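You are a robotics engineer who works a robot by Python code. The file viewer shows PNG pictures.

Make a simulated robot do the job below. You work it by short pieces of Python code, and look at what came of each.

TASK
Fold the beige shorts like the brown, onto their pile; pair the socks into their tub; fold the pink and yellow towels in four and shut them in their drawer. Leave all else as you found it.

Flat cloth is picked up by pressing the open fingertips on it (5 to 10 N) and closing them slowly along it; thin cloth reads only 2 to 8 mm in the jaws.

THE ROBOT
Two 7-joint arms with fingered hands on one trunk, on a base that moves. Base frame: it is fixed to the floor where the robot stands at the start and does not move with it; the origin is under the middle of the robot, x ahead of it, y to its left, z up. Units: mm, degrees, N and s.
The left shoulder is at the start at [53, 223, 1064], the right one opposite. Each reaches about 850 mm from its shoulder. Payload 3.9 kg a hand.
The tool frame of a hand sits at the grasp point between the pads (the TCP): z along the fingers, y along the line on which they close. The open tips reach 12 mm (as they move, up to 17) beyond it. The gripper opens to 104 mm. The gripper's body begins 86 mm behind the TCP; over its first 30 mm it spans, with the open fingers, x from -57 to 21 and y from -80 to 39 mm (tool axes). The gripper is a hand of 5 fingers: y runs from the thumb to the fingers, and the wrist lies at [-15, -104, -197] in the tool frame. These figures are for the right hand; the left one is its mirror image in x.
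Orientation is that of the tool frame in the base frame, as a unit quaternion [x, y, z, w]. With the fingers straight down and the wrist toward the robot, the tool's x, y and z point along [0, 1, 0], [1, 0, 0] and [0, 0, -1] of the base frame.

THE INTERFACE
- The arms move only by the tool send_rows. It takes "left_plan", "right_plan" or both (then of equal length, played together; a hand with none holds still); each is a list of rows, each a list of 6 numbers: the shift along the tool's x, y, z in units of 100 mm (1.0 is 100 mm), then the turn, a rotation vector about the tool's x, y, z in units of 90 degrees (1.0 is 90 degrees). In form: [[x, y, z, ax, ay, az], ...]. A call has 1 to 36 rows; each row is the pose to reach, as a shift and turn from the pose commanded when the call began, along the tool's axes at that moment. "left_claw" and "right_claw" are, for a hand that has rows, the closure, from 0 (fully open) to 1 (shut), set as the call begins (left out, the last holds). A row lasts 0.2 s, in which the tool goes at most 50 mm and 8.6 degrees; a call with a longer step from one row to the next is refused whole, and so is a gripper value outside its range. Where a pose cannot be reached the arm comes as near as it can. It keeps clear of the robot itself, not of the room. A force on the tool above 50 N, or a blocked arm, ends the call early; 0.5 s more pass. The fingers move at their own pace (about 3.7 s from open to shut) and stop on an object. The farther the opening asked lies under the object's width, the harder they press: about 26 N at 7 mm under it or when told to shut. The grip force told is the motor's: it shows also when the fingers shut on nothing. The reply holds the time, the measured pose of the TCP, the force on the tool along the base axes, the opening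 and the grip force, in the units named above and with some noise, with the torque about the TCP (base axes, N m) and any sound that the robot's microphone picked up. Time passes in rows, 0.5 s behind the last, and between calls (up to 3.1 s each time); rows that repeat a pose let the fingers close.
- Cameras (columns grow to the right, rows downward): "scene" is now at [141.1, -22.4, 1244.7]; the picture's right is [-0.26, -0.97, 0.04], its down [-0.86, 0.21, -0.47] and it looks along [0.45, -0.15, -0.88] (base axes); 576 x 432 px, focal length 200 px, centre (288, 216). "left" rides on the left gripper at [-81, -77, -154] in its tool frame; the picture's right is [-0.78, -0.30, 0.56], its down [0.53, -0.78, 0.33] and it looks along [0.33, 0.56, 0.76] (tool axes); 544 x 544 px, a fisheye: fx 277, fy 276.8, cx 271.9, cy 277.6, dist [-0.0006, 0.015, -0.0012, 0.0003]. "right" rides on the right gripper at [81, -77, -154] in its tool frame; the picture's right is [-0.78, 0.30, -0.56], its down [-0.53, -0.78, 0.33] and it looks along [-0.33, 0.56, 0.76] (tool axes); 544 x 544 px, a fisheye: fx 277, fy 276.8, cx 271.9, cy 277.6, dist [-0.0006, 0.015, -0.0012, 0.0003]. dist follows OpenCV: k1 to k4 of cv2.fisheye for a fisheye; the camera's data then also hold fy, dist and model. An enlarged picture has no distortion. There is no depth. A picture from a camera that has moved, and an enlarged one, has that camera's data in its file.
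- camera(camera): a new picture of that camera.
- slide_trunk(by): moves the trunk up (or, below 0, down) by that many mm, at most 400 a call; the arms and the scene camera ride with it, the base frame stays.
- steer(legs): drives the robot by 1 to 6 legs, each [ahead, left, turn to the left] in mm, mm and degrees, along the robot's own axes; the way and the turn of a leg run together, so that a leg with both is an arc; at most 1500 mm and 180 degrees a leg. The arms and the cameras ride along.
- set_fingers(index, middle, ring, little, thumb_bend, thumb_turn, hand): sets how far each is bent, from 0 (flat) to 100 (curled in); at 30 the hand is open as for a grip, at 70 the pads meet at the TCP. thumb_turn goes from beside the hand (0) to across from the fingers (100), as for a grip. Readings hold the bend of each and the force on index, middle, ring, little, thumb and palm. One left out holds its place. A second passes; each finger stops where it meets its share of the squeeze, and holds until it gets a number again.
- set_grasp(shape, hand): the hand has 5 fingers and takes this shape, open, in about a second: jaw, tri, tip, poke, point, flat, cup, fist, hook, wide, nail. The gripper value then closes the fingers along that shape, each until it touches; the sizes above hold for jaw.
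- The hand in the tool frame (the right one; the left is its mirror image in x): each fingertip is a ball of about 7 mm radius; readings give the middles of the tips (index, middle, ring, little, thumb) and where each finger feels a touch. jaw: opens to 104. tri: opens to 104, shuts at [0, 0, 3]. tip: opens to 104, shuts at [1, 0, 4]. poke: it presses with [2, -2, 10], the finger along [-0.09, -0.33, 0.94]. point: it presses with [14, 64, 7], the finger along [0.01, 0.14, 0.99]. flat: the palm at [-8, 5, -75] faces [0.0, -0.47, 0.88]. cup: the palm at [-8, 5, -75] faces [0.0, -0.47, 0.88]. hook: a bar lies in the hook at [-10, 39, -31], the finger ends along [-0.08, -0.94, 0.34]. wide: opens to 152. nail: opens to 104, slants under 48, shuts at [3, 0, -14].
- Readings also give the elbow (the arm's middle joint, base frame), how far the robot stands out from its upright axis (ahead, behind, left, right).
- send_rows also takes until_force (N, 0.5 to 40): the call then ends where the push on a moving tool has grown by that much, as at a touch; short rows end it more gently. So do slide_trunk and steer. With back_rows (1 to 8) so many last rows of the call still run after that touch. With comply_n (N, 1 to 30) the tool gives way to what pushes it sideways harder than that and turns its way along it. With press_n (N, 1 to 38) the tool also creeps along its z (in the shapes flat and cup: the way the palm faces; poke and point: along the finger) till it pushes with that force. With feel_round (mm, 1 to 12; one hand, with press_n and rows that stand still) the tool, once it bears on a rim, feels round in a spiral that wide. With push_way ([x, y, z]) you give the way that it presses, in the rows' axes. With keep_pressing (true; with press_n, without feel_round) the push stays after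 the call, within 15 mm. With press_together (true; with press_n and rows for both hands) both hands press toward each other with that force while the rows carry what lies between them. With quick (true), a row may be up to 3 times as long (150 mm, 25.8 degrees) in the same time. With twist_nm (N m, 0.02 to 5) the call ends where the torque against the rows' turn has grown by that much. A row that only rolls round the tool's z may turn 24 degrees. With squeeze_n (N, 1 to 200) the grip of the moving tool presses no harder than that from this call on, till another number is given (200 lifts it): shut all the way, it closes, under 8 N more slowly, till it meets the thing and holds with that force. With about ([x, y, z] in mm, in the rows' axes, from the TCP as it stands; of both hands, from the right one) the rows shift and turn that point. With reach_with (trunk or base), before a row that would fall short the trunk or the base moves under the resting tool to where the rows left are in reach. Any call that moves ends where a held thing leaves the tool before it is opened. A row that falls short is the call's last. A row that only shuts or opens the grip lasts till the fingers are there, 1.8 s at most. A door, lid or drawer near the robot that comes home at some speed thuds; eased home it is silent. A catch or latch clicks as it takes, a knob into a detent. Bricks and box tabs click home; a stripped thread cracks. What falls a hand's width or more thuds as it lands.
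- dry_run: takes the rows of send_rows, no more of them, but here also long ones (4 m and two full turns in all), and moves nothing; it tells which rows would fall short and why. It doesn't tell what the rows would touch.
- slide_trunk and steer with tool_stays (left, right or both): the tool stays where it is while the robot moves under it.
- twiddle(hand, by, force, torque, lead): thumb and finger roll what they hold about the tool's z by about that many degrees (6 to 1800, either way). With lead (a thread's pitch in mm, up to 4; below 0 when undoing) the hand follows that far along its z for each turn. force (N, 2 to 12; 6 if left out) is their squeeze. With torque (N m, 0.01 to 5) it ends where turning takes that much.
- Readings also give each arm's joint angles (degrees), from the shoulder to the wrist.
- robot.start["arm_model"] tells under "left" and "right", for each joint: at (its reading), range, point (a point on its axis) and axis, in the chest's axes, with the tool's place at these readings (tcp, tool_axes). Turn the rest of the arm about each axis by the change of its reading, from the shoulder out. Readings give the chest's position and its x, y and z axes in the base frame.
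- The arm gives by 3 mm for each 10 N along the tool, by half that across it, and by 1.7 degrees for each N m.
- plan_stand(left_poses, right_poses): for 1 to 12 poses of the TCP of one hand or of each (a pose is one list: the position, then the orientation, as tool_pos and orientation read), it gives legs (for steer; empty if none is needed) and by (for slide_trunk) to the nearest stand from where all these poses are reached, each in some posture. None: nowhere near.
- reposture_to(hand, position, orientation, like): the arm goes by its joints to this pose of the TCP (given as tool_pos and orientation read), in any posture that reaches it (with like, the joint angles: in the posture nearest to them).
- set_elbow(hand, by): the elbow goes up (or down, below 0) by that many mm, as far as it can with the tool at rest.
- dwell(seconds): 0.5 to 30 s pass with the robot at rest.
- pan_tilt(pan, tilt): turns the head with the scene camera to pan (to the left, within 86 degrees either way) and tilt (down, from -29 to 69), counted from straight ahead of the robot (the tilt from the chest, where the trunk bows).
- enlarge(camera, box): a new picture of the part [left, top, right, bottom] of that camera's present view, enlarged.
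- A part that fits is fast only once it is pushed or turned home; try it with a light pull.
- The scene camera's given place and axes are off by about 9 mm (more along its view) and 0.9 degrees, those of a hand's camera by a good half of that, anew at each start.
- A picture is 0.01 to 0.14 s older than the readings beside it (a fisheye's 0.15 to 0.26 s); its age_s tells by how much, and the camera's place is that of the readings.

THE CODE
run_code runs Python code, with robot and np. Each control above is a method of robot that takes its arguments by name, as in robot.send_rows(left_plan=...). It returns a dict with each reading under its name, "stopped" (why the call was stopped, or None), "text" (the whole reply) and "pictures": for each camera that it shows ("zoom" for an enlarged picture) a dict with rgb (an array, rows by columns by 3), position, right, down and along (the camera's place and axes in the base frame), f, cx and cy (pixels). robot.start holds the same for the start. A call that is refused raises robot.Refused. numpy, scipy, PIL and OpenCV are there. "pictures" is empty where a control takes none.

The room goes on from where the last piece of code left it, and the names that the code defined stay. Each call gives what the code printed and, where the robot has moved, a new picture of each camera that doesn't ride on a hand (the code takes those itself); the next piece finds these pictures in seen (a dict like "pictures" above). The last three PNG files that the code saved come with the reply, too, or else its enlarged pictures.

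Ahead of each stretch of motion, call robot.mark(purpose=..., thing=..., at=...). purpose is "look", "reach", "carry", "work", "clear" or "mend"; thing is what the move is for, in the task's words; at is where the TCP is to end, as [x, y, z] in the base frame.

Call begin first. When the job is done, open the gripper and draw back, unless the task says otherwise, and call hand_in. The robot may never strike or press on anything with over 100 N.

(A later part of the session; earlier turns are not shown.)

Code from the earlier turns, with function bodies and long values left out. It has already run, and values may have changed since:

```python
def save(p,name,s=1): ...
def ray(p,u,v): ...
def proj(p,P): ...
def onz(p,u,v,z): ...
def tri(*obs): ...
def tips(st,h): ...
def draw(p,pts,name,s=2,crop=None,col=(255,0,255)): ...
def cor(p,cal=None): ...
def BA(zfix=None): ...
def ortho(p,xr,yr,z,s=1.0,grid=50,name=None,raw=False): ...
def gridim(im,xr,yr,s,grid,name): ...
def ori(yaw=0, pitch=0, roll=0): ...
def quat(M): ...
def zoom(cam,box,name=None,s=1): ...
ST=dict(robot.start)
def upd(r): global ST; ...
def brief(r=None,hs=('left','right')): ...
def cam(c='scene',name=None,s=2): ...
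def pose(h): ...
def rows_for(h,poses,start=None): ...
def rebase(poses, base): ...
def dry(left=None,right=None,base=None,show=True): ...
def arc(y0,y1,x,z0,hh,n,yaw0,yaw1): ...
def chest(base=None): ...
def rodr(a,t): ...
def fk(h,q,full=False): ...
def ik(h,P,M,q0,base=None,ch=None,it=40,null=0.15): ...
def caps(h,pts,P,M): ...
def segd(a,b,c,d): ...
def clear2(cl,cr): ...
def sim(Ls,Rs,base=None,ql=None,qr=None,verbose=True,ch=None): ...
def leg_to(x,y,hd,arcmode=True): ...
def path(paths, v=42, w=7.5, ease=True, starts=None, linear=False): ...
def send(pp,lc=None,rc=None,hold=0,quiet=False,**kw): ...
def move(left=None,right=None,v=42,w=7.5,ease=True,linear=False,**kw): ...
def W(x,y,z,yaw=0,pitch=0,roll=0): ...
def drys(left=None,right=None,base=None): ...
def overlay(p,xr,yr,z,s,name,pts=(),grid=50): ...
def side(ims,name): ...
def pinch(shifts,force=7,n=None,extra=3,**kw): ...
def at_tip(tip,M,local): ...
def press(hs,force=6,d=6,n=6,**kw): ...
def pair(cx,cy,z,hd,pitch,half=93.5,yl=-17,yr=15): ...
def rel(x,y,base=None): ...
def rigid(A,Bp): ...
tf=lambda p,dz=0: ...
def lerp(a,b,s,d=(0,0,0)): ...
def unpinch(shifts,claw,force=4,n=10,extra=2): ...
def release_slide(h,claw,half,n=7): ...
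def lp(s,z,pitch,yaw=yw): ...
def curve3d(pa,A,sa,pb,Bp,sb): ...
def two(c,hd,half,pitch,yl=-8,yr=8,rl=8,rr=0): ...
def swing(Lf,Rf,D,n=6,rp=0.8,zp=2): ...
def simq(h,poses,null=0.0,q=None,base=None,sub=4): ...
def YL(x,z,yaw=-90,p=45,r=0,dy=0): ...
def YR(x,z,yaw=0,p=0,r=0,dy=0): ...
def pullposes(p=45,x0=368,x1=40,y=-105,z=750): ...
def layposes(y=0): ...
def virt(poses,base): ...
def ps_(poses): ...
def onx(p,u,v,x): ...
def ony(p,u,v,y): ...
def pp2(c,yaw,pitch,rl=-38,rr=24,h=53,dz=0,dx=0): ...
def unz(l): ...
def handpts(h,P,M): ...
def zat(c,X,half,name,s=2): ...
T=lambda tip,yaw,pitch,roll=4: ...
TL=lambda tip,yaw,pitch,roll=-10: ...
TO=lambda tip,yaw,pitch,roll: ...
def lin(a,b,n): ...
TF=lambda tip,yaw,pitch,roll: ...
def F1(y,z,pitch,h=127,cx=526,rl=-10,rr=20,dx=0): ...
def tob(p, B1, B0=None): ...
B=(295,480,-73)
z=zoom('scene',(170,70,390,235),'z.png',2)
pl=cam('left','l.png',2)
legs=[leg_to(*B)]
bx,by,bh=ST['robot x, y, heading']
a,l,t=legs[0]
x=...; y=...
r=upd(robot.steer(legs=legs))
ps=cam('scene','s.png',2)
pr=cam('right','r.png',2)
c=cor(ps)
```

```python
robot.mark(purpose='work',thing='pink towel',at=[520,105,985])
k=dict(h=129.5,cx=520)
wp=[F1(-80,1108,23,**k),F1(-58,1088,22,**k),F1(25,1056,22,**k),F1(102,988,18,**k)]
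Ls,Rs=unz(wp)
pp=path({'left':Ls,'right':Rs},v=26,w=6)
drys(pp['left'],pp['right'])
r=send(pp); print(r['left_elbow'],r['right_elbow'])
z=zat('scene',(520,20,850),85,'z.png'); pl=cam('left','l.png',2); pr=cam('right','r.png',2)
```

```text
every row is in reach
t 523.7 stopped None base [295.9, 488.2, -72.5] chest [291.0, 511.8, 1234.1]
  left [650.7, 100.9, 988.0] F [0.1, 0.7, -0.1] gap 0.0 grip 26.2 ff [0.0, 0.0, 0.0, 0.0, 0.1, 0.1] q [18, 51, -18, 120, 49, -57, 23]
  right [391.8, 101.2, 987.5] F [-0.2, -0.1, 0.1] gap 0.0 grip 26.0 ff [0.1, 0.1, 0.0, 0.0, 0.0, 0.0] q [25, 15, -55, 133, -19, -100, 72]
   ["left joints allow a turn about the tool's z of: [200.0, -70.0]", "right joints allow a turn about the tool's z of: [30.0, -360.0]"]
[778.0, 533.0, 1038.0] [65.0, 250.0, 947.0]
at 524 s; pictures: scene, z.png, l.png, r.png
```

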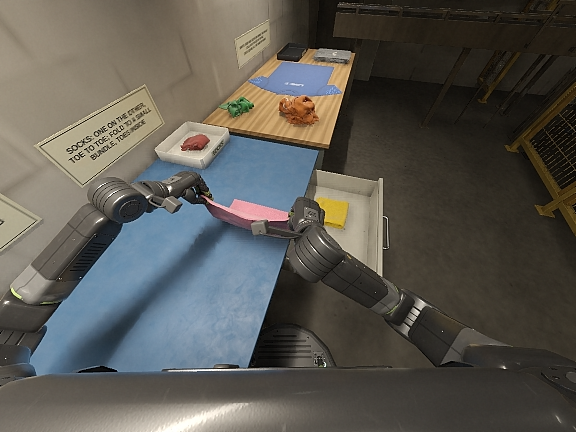

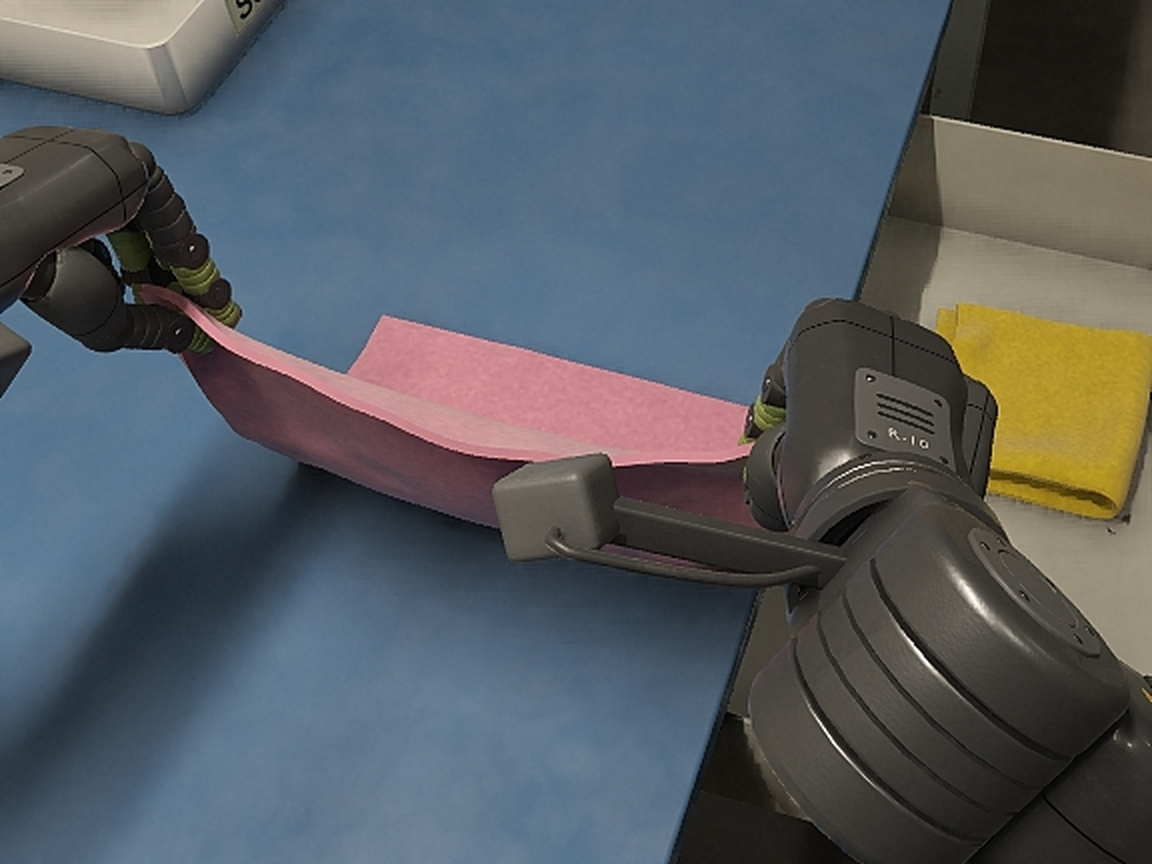

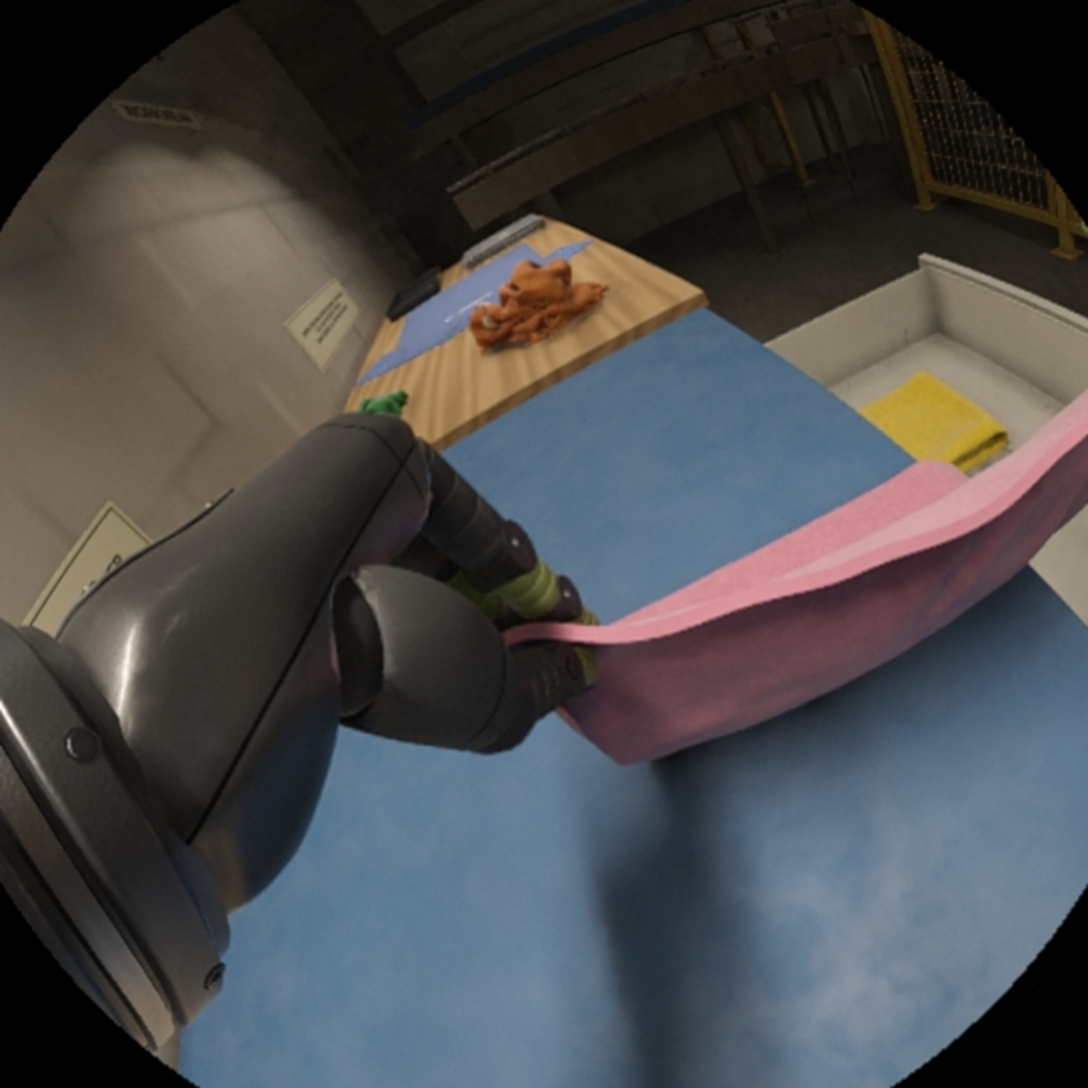

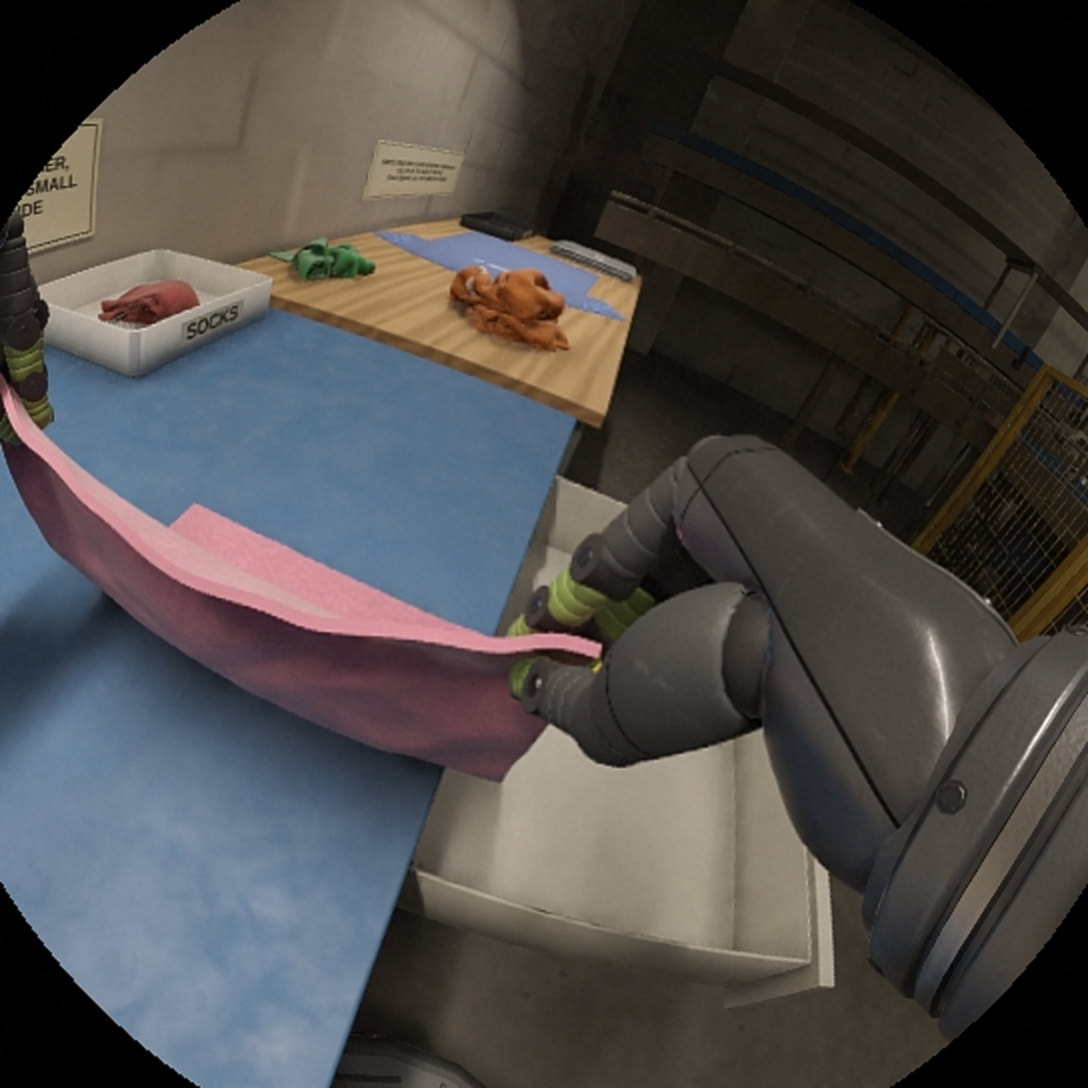

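```python
c=cor(z)
print('D',onz(c,383/2,316/2,825).round(1),onz(cor(pr),194/2,504/2,825).round(1),tri((c,383/2,316/2),(cor(pr),194/2,504/2)))
print('side',onz(c,348/2,372/2,825).round(1))
print('far',[onz(c,u/2,v/2,825).round().tolist() for u,v in[(560,357),(748,405)]],onz(cor(pr),480/2,633/2,825).round(),[onz(cor(pl),u/2,v/2,825).round().tolist() for u,v in[(700,580),(918,462),(945,462)]])
print('edge',[onz(c,u/2,v/2,820).round().tolist() for u,v in[(855,298),(752,595),(670,860)]],[onz(cor(pr),u/2,v/2,820).round().tolist() for u,v in[(497,632),(440,775)]])
zl=zoom('left',(420,195,520,275),'zl.png',2)
print('tabL',tri((c,137/2,293/2),(cor(pl),500/2,637/2)))
```

```text
D [669.9 -45.1 825. ] [668.5 -43.  825. ] (array([673.7, -49.2, 818.7]), [0.5, 0.5])
side [6.703e+02 3.000e-01 8.250e+02]
far [[557.0, -46.0, 825.0], [442.0, -43.0, 825.0]] [415. -43. 825.] [[599.0, -48.0, 825.0], [413.0, -46.0, 825.0], [397.0, -33.0, 825.0]]
edge [[404.0, -146.0, 820.0], [406.0, 72.0, 820.0], [403.0, 217.0, 820.0]] [[404.0, -55.0, 820.0], [406.0, 73.0, 820.0]]
tabL (array([ 651.6,  125.5, 1027.1]), [0.2, 0.2])
at 524 s; pictures: zl.png
```

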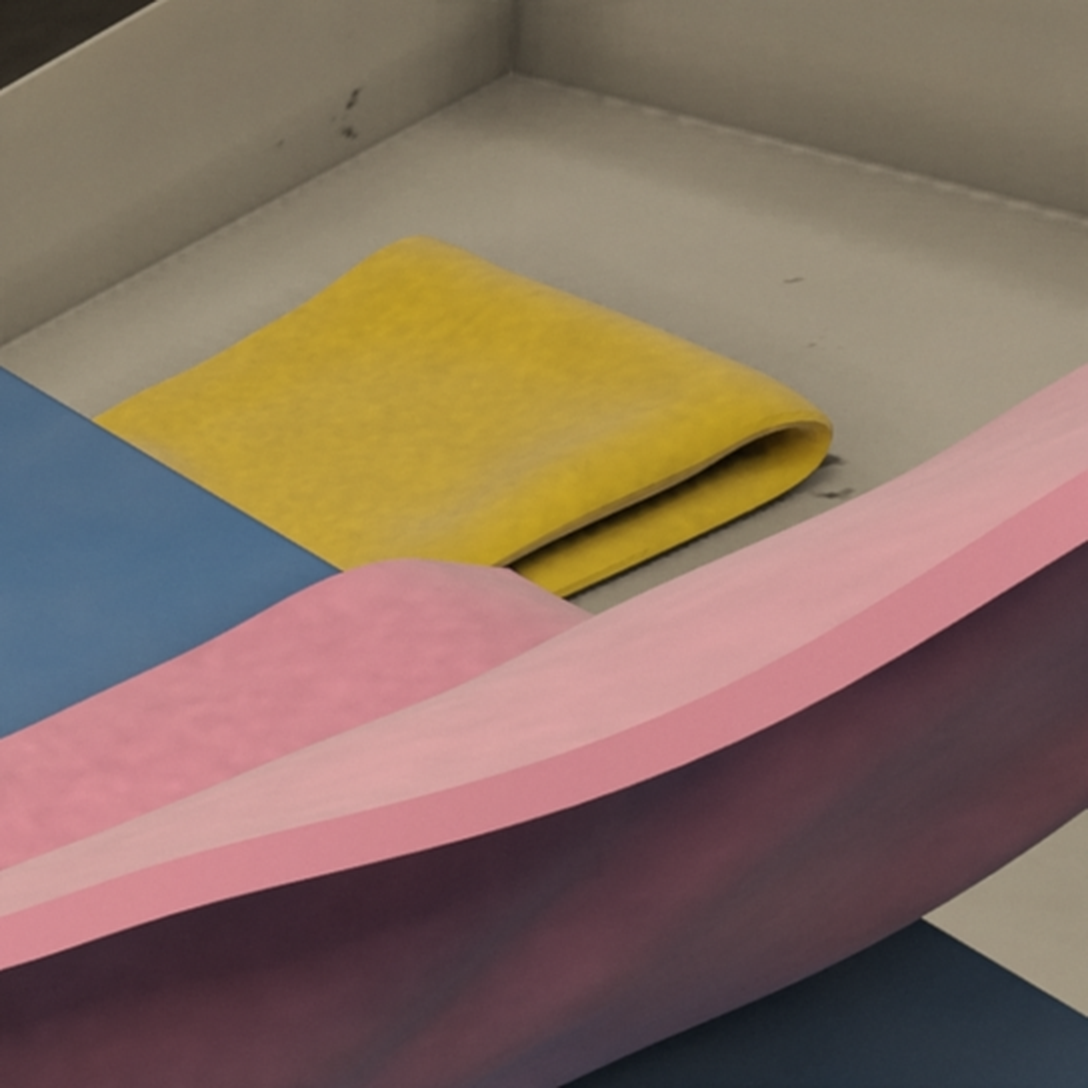

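```python
robot.mark(purpose='work',thing='pink towel',at=[521,-12,848])
k=dict(h=129.5,cx=521,rl=-10,rr=14)
wp=[F1(72,957,7,**k),F1(22,908,-6,**k),F1(-12,848,-16,**k)]
Ls,Rs=unz(wp)
pp=path({'left':Ls,'right':Rs},v=22,w=5)
simq('left',pp['left'][-1:]); drys(pp['left'],pp['right'])
r=send(pp); print(r['left_elbow'],r['right_elbow'])
z=zat('scene',(520,20,830),75,'z.png'); pl=cam('left','l.png',2); pr=cam('right','r.png',2)
```

```text
l 0 [51, 23, -41, 60, 51, -73, 6] [699, 338, 1051]
every row is in reach
t 527.1 stopped None base [295.9, 488.2, -72.5] chest [290.8, 509.6, 1234.2]
  left [650.5, -12.7, 847.5] F [-0.2, 0.6, 0.4] gap 0.0 grip 25.7 ff [0.0, 0.0, 0.0, 0.1, 0.0, 0.0] q [50, 23, -40, 61, 51, -74, 6]
  right [390.9, -12.4, 847.6] F [0.0, 0.2, 0.6] gap 0.0 grip 26.1 ff [0.0, 0.0, 0.1, 0.0, 0.0, 0.0] q [34, 12, -38, 90, 19, -88, 62]
   ["left joints allow a turn about the tool's z of: [40.0, -90.0]", "right joints allow a turn about the tool's z of: [100.0, -130.0]"]
[697.0, 339.0, 1049.0] [90.0, 206.0, 976.0]
at 528 s; pictures: scene, z.png, l.png, r.png
```

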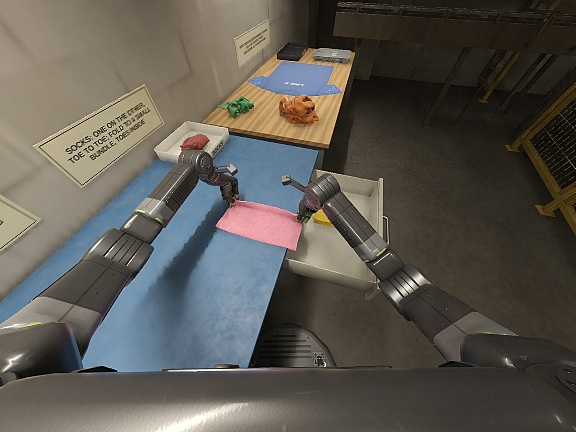

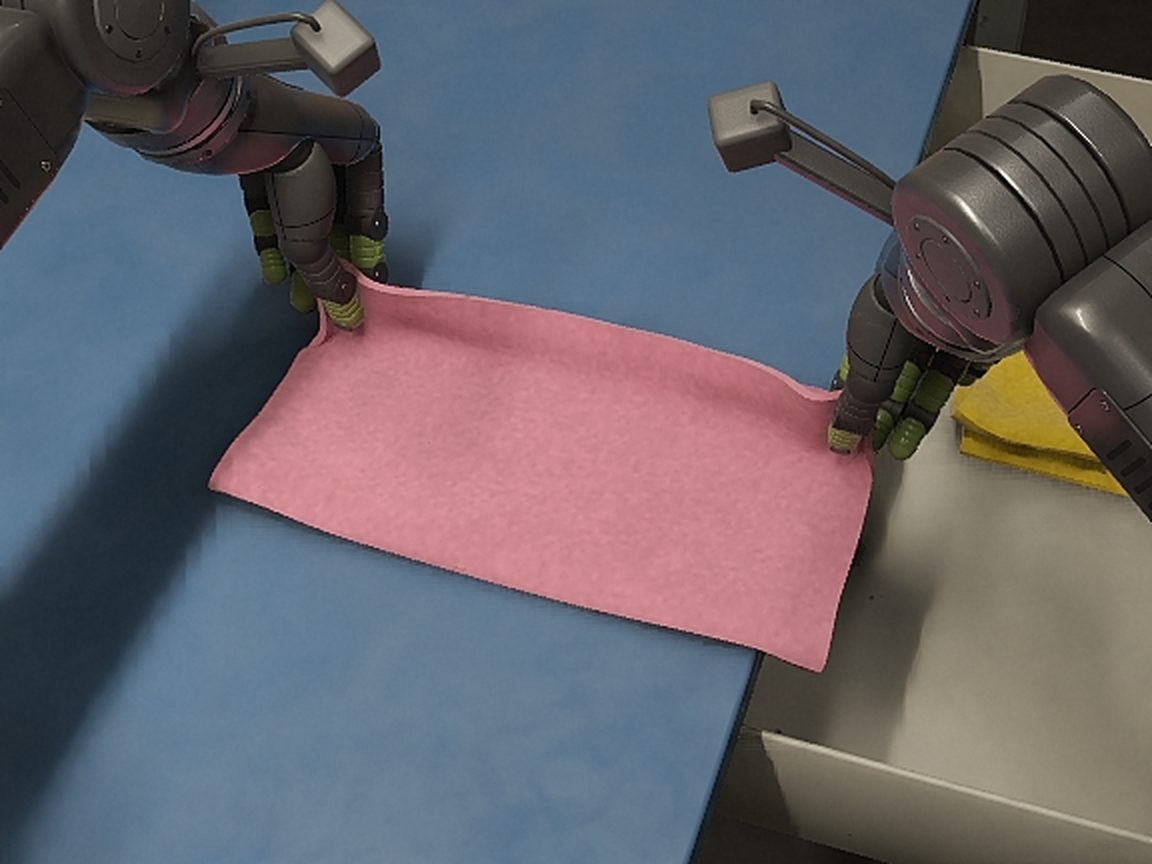

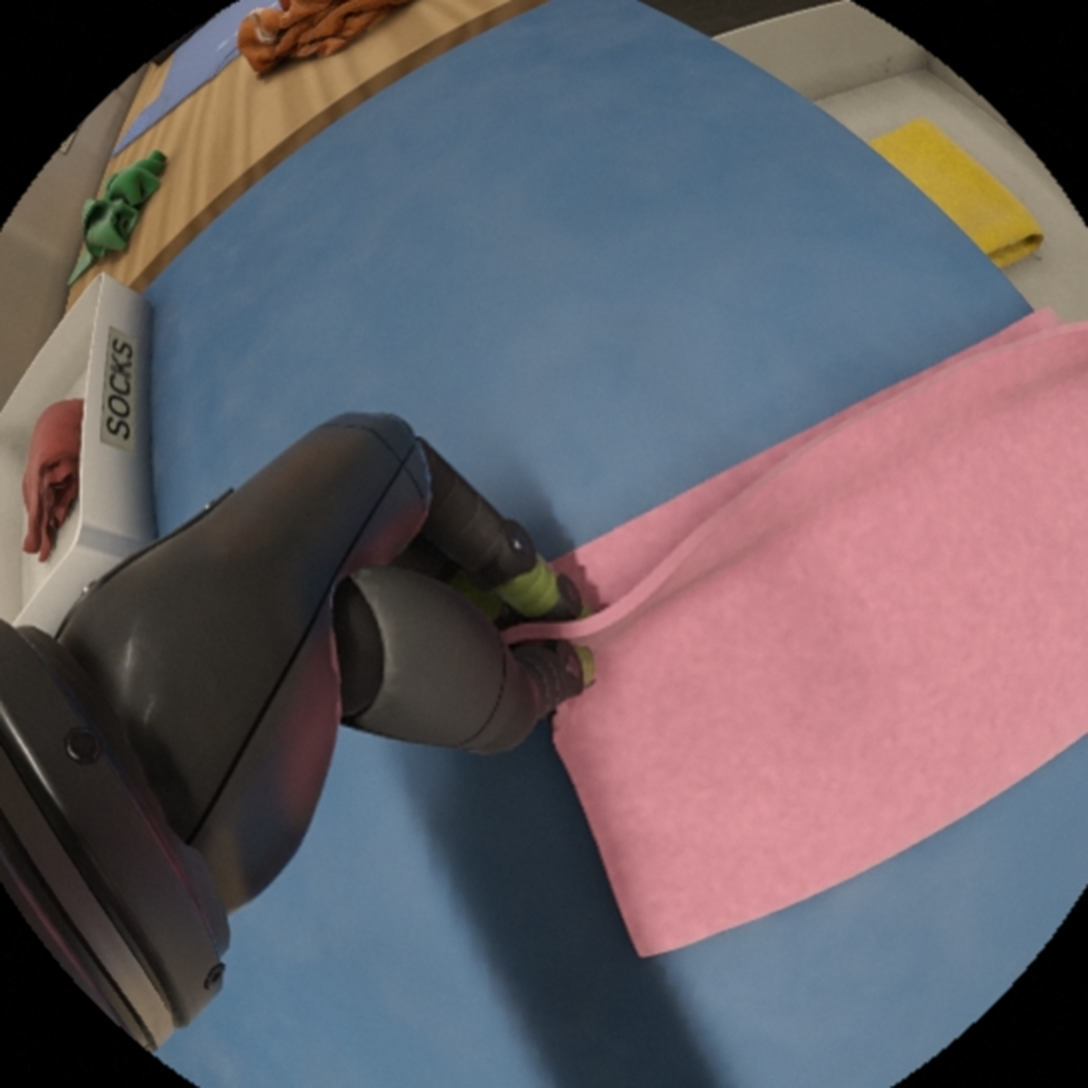

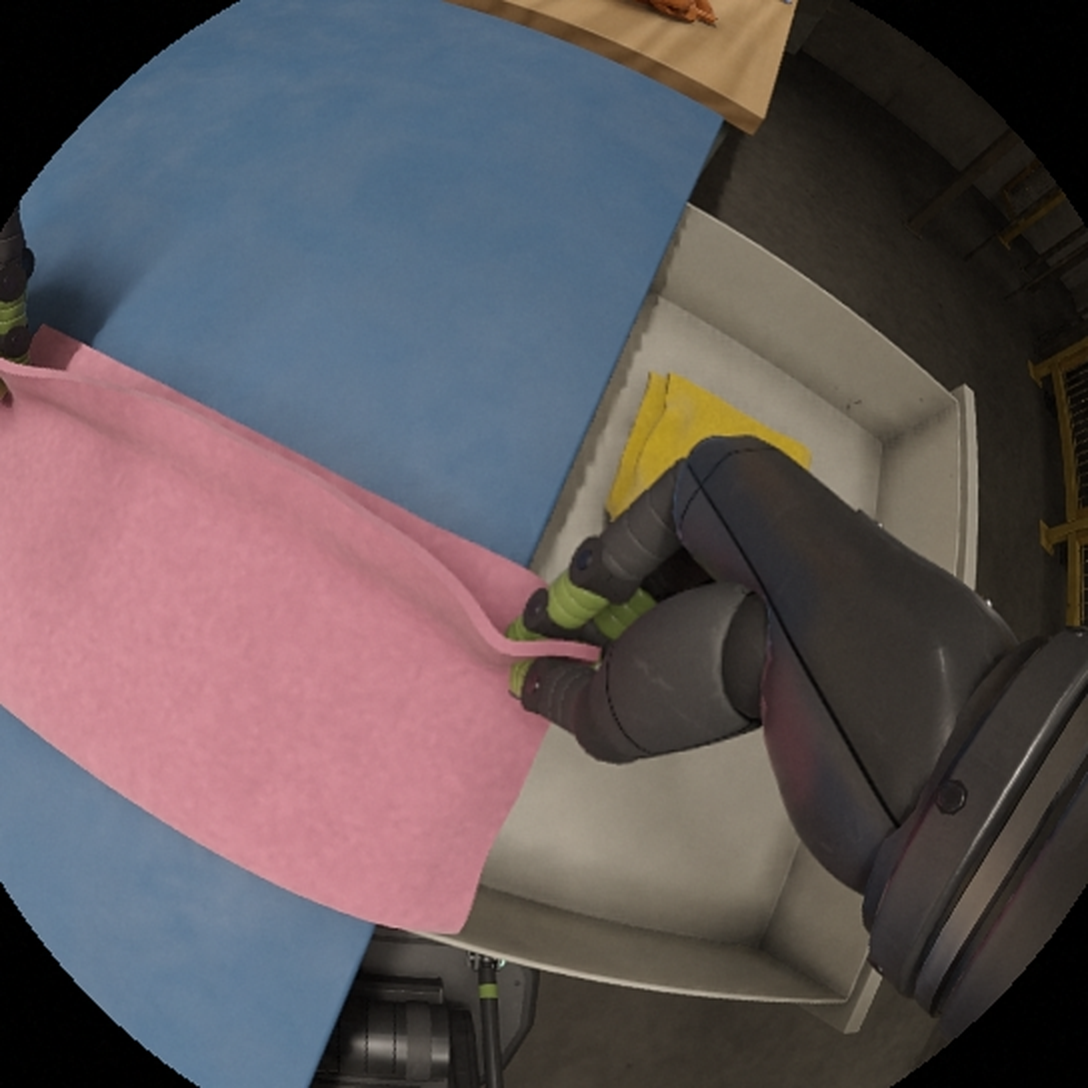

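```python
c=cor(z)
for u,v in[(209,488),(480,580),(760,652),(822,671)]: print(onz(c,u/2,v/2,827).round())
for u,v in[(645,957),(900,850)]: print('l',onz(cor(pl),u/2,v/2,829).round())
for u,v in[(200,845),(460,934)]: print('r',onz(cor(pr),u/2,v/2,829).round())
print('far',onz(cor(pl),560/2,558/2,825).round(),onz(cor(pr),530/2,568/2,825).round(),onz(cor(pr),44/2,326/2,825).round())
print(tri((c,560/2,312/2),(cor(pr),262/2,441/2)))
E=curve3d(z,[(450,295),(560,313),(680,342),(760,366)],2,pl,[(600,620),(650,575),(720,515),(800,445),(900,385),(1000,345),(1087,322)],2)
```

```text
[675.  99. 827.]
[533. 108. 827.]
[401. 107. 827.]
[373. 108. 827.]
l [674. 102. 829.]
l [579. 101. 829.]
r [476. 104. 829.]
r [376.  97. 829.]
far [644. -46. 825.] [405. -44. 825.] [667. -46. 825.]
(array([539.6, -45.8, 825.6]), [15.7, 15.7])
(450, 295) (array([599. , -21.5, 858.7]), [0.0, 0.0])
(560, 313) (array([547.1, -34.2, 848.4]), [0.0, 0.0])
(680, 342) (array([483.4, -31.8, 851. ]), [0.0, 0.0])
(760, 366) (array([439.2, -19.8, 862.7]), [0.0, 0.0])
at 528 s; pictures: none, as the robot has not moved
```

```python
robot.mark(purpose='clear',thing='pink towel',at=[500,-20,960])
k=dict(cx=521,rl=-10,rr=14)
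seq=[F1(-12-19*(i+1)/7,848+2*(i+1)/7,-16+10*(i+1)/7,h=129.5,**k) for i in range(7)]
seq+=[F1(-38,851,-3,h=130,**k),F1(-45,855,0,h=131,**k),F1(-49,866,5,h=132,**k),F1(-48,888,11,h=132,**k),F1(-40,918,17,h=132,**k),F1(-30,945,22,h=132,**k),F1(-25,958,25,h=132,**k)]
Ls,Rs=unz(seq)
drys(Ls,Rs)
r=send({'left':Ls,'right':Rs},lc=0.62,rc=0.62)
z=zat('scene',(520,20,830),75,'z.png'); pl=cam('left','l.png',2); pr=cam('right','r.png',2)
```

```text
every row is in reach
t 532.1 stopped None base [295.9, 488.2, -72.5] chest [290.8, 510.7, 1234.3]
  left [652.9, -23.4, 958.5] F [0.4, 0.7, -0.1] gap 38.8 grip 0.0 ff [0.0, 0.1, 0.0, 0.0, 0.0, 0.0] q [31, 35, -26, 96, 44, -45, 11]
  right [388.4, -24.0, 958.5] F [0.0, 0.1, -0.1] gap 40.1 grip 0.0 ff [0.0, 0.0, 0.1, 0.1, 0.1, 0.0] q [29, 17, -48, 114, -18, -82, 69]
   ["left joints allow a turn about the tool's z of: [170.0, -220.0]", "right joints allow a turn about the tool's z of: [60.0, -290.0]"]
at 532 s; pictures: scene, z.png, l.png, r.png
```

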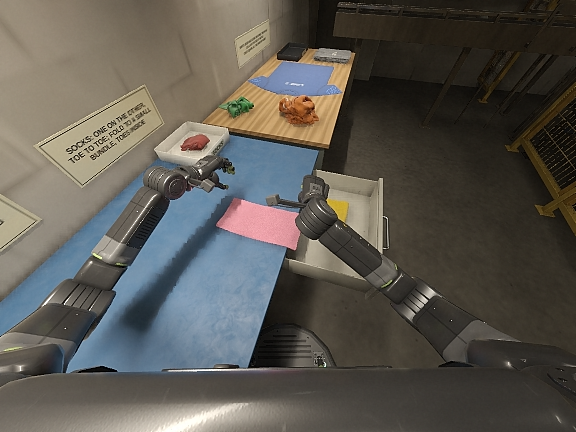

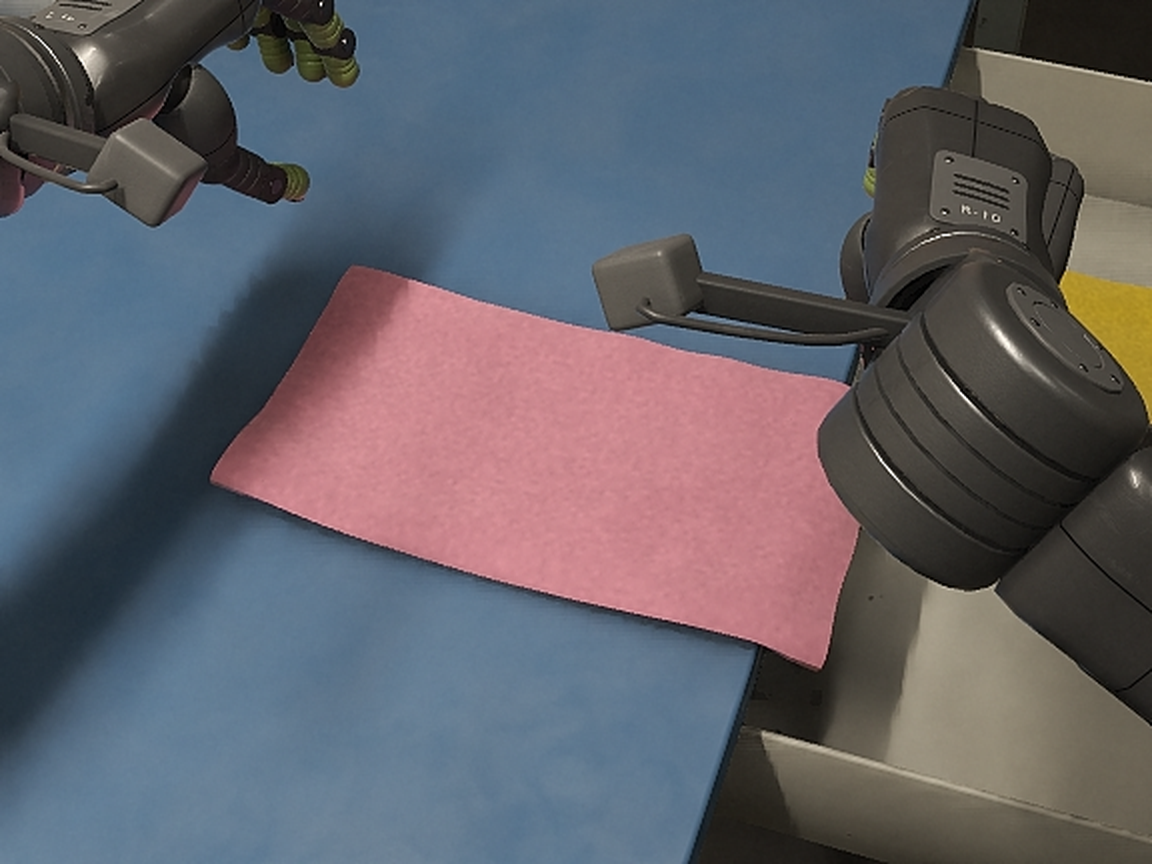

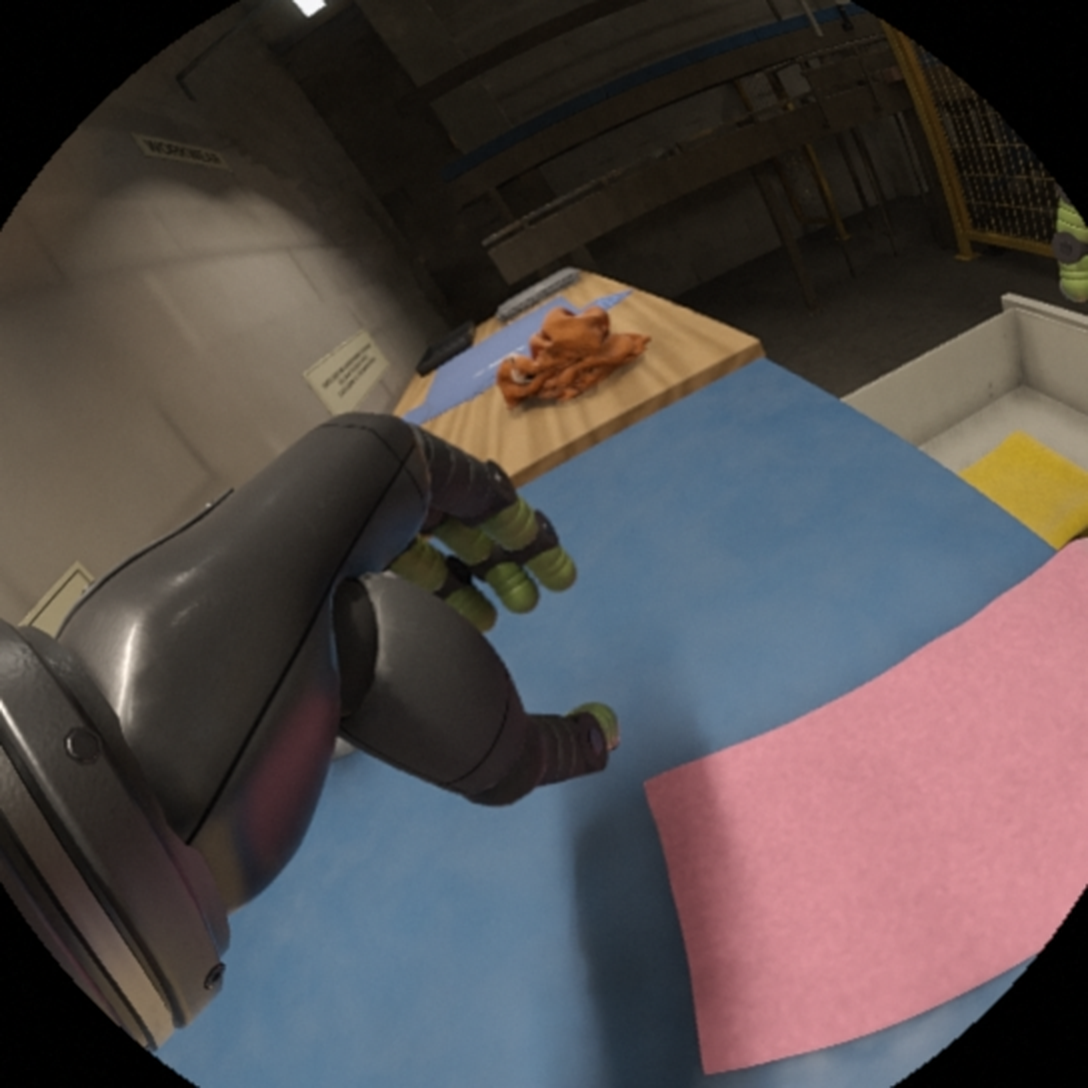

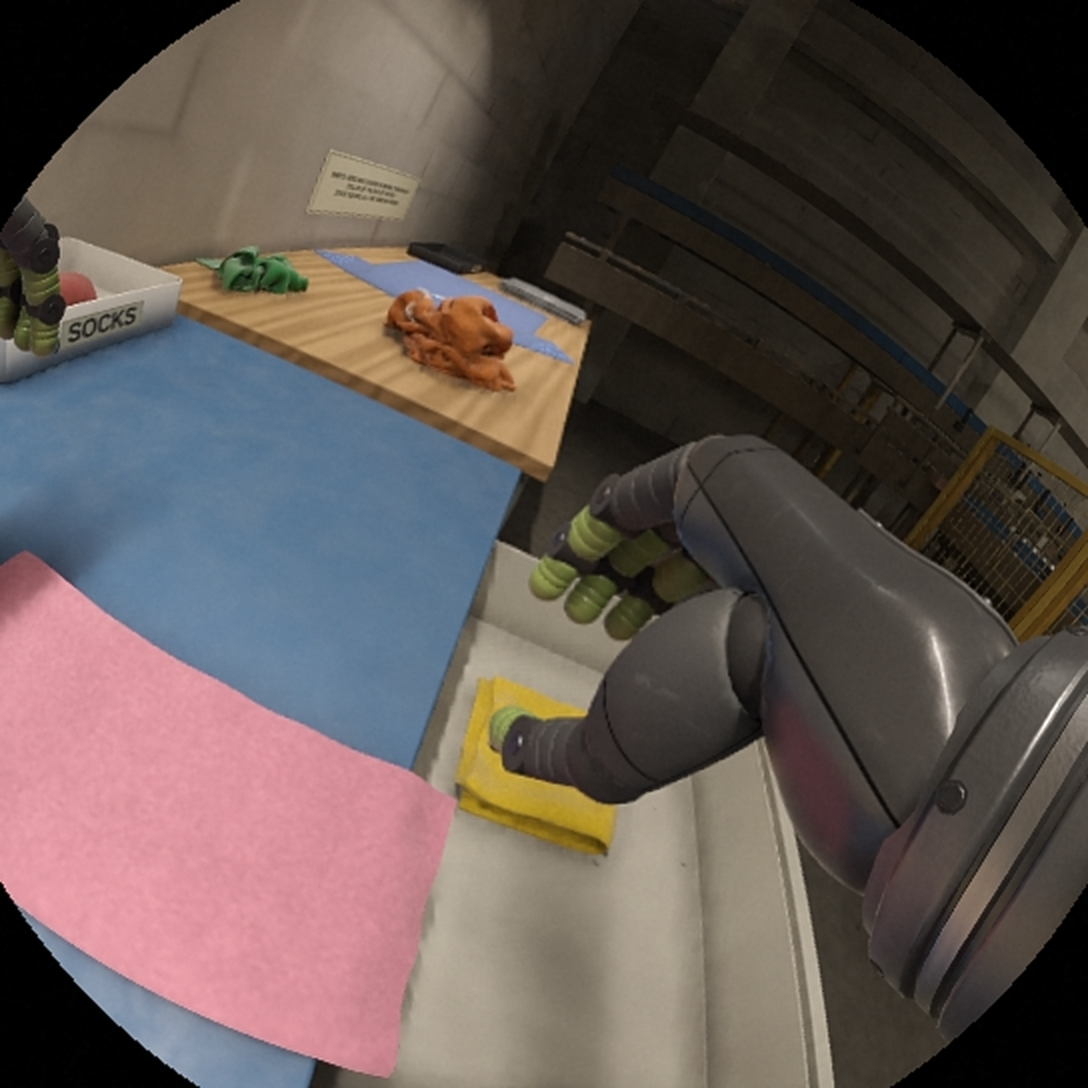

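```python
c=cor(z)
for u,v in[(351,266),(620,335),(845,380),(211,480),(822,668)]: print(onz(c,u/2,v/2,829).round())
print(onz(cor(pr),457/2,800/2,820).round(),onz(cor(pr),391/2,1076/2,820).round())
B2=(-175,5,0)
G=[(TO((345,86,795),0,42,-22),TO((345,-36,795),0,42,30)),(TO((394,84,786),0,44,-22),TO((394,-33,786),0,44,30)),pp2((396,25,846),0,38,-22,30,57)]
cy2=-32; q2=lambda x,z,p,h=57: pp2((x,cy2,z),0,p,-22,30,h)
wp=G+[pp2((400,10,960),0,28,-22,30,57),q2(360,1110,22),q2(368,975,20),q2(265,903,18),q2(195,838,12),q2(288,765,-5),q2(322,711,-12)]
Ls,Rs=unz(wp)
for dz in(0,-70):
    C,A=chest(B2); print(dz); print(sim(Ls,Rs,B2,[15,20,-35,100,-10,-30,50],[15,20,-35,100,-10,-30,50],ch=(C+[0,0,dz],A)))
for h,p in(('left',Ls[-1]),('right',Rs[-1])): print(handpts(h,*p).round()[[0,1,2,3,8,10,13]].tolist())
```

```text
[672. -48. 829.]
[520. -44. 829.]
[403. -49. 829.]
[676.  95. 829.]
[373. 108. 829.]
[377. -46. 820.] [375. 102. 820.]
0
0 l e0 q[9, 12, -24, 86, -23, -9, 54] el[-93, 290, 918] r e0 q[12, 11, -28, 81, -14, -3, 51] el[-79, -272, 922]  clr 58
1 l e0 q[16, 7, -22, 73, -22, -2, 50] el[-54, 264, 925] r e0 q[20, 8, -28, 67, -9, 5, 45] el[-36, -250, 933]  clr 53
2 l e0 q[15, 16, -31, 88, -17, -18, 56] el[-64, 311, 930] r e0 q[17, 14, -32, 83, -6, -11, 50] el[-55, -283, 931]  clr 47
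3 l e0 q[32, 25, -41, 103, 6, -49, 56] el[13, 354, 982] r e0 q[31, 26, -40, 100, 14, -40, 54] el[5, -347, 984]  clr 47
4 l e0 q[57, 25, -49, 115, 23, -79, 66] el[103, 354, 1077] r e0 q[49, 39, -40, 117, 36, -63, 61] el[46, -414, 1075]  clr 47
5 l e0 q[41, 25, -51, 107, 11, -63, 65] el[49, 352, 1010] r e0 q[34, 37, -42, 109, 26, -47, 58] el[0, -402, 1018]  clr 47
6 l e0 q[19, 25, -49, 120, -4, -63, 66] el[-47, 356, 952] r e0 q[12, 39, -37, 121, 12, -44, 62] el[-96, -414, 981]  clr 47
7 l e0 q[6, 25, -48, 121, -10, -60, 66] el[-117, 355, 933] r e0 q[-2, 39, -37, 122, 6, -41, 64] el[-156, -415, 974]  clr 47
8 l e0 q[25, 20, -51, 91, 18, -57, 59] el[-14, 328, 956] r e0 q[23, 33, -48, 92, 36, -43, 52] el[-41, -382, 978]  clr 47
9 l e0 q[33, 15, -54, 69, 30, -49, 52] el[26, 298, 971] r e0 q[30, 25, -51, 71, 49, -40, 40] el[0, -343, 979]  clr 47
(np.float64(0.0), np.float64(21.7), np.float64(47.0))
-70
0 l e0 q[13, 19, -30, 99, -16, -23, 55] el[-74, 328, 862] r e0 q[15, 17, -33, 94, -10, -16, 54] el[-65, -303, 864]  clr 58
1 l e0 q[19, 15, -30, 87, -18, -16, 56] el[-40, 307, 868] r e0 q[22, 13, -32, 81, -9, -9, 53] el[-29, -282, 871]  clr 53
2 l e0 q[20, 22, -35, 99, -10, -30, 57] el[-41, 343, 879] r e0 q[21, 19, -36, 94, -4, -23, 55] el[-36, -313, 877]  clr 47
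3 l e0 q[40, 26, -41, 108, 13, -59, 56] el[44, 364, 942] r e0 q[39, 28, -41, 106, 19, -49, 57] el[34, -359, 943]  clr 47
4 l e0 q[72, 27, -54, 113, 34, -82, 71] el[130, 365, 1081] r e0 q[63, 41, -44, 116, 45, -68, 65] el[72, -422, 1061]  clr 47
5 l e0 q[54, 28, -57, 111, 20, -70, 71] el[89, 369, 998] r e0 q[45, 41, -46, 113, 32, -54, 63] el[30, -420, 993]  clr 47
6 l e0 q[32, 29, -54, 127, 4, -75, 71] el[9, 372, 920] r e0 q[22, 45, -41, 129, 18, -54, 69] el[-57, -437, 946]  clr 47
7 l e0 q[15, 27, -51, 131, -4, -74, 67] el[-71, 364, 877] r e0 q[6, 45, -39, 133, 11, -52, 69] el[-123, -438, 927]  clr 47
8 l e0 q[31, 24, -52, 101, 23, -67, 63] el[11, 346, 907] r e0 q[27, 37, -47, 103, 38, -52, 58] el[-28, -402, 930]  clr 47
9 l e0 q[37, 20, -56, 82, 33, -59, 58] el[40, 324, 919] r e0 q[33, 31, -50, 84, 48, -50, 48] el[5, -370, 928]  clr 47
(np.float64(0.0), np.float64(11.2), np.float64(47.0))
[[256.0, 110.0, 785.0], [262.0, 121.0, 812.0], [372.0, 110.0, 760.0], [378.0, 121.0, 787.0], [371.0, 88.0, 724.0], [334.0, 73.0, 694.0], [276.0, 127.0, 821.0]]
[[253.0, -181.0, 773.0], [259.0, -196.0, 798.0], [370.0, -181.0, 748.0], [375.0, -196.0, 773.0], [369.0, -155.0, 715.0], [332.0, -135.0, 688.0], [273.0, -204.0, 806.0]]
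at 532 s; pictures: none, as the robot has not moved
```

```python
robot.mark(purpose='reach',thing='pink towel',at=[380,25,830])
def legs_via(pts):
    keep=ST['robot x, y, heading']; out=[]
    for p in pts:
        out.append(leg_to(*p)); ST['robot x, y, heading']=list(p)
    ST['robot x, y, heading']=keep; return out
legs=legs_via([(-110,350,-22),(-175,5,0)]); print(legs)
bx,by,bh=ST['robot x, y, heading']; x,y,hd=bx,by,bh
for a,l,t in legs:
    for k in range(20):
        hh=np.radians(hd+t/40); x+=(np.cos(hh)*a-np.sin(hh)*l)/20; y+=(np.sin(hh)*a+np.cos(hh)*l)/20; hd+=t/20
        if k%5==4: print(round(x),round(y),round(hd),tob(pose('left'),(bx,by,bh),(x,y,hd))[0].round(),tob(pose('right'),(bx,by,bh),(x,y,hd))[0].round())
r=upd(robot.steer(legs=legs)); brief(r)
r=upd(robot.slide_trunk(by=-80)); brief(r)
z=zat('scene',(420,25,820),45,'z.png'); pl=cam('left','l.png',2); pr=cam('right','r.png',2)
```

```text
[[-179.80568527631647, -404.849588439476, 50.5], [2.0358197335389177, -353.22990039757224, 22.0]]
185 488 -60 [646.  67. 958.] [388.   9. 958.]
77 465 -47 [619. 154. 958.] [380.  41. 958.]
-23 418 -35 [573. 233. 958.] [365.  70. 958.]
-110 350 -22 [512. 300. 958.] [344.  96. 958.]
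-139 266 -16 [485. 276. 958.] [338.  57. 958.]
-159 181 -11 [461. 250. 959.] [335.  18. 959.]
-171 93 -6 [439. 222. 958.] [336. -22. 958.]
-175 5 0 [420. 192. 958.] [341. -61. 958.]
t 537.3 stopped None base [-180.0, 2.0, -1.0] chest [-206.4, 5.6, 1234.3]
  left [414.7, 180.6, 958.3] F [-0.8, 0.3, 0.0] gap 38.8 grip 0.1 ff [0.1, 0.0, 0.1, 0.1, 0.1, 0.1] q [31, 35, -26, 96, 44, -45, 11]
  right [331.9, -69.8, 958.0] F [-0.3, -0.1, 0.0] gap 40.1 grip 0.1 ff [0.0, 0.1, 0.1, 0.0, 0.1, 0.1] q [29, 17, -48, 113, -18, -82, 69]
t 538.9 stopped None base [-180.0, 2.0, -1.0] chest [-193.2, 6.4, 1153.9]
  left [414.6, 181.5, 879.9] F [-1.0, 0.2, -0.2] gap 38.8 grip 0.1 ff [0.1, 0.0, 0.0, 0.0, 0.0, 0.0] q [32, 36, -25, 99, 43, -46, 12]
  right [331.4, -68.8, 878.9] F [-0.3, -0.2, 0.1] gap 40.1 grip 0.1 ff [0.0, 0.0, 0.0, 0.0, 0.1, 0.0] q [14, -4, -27, 116, -29, -71, 41]
at 539 s; pictures: scene, z.png, l.png, r.png
```

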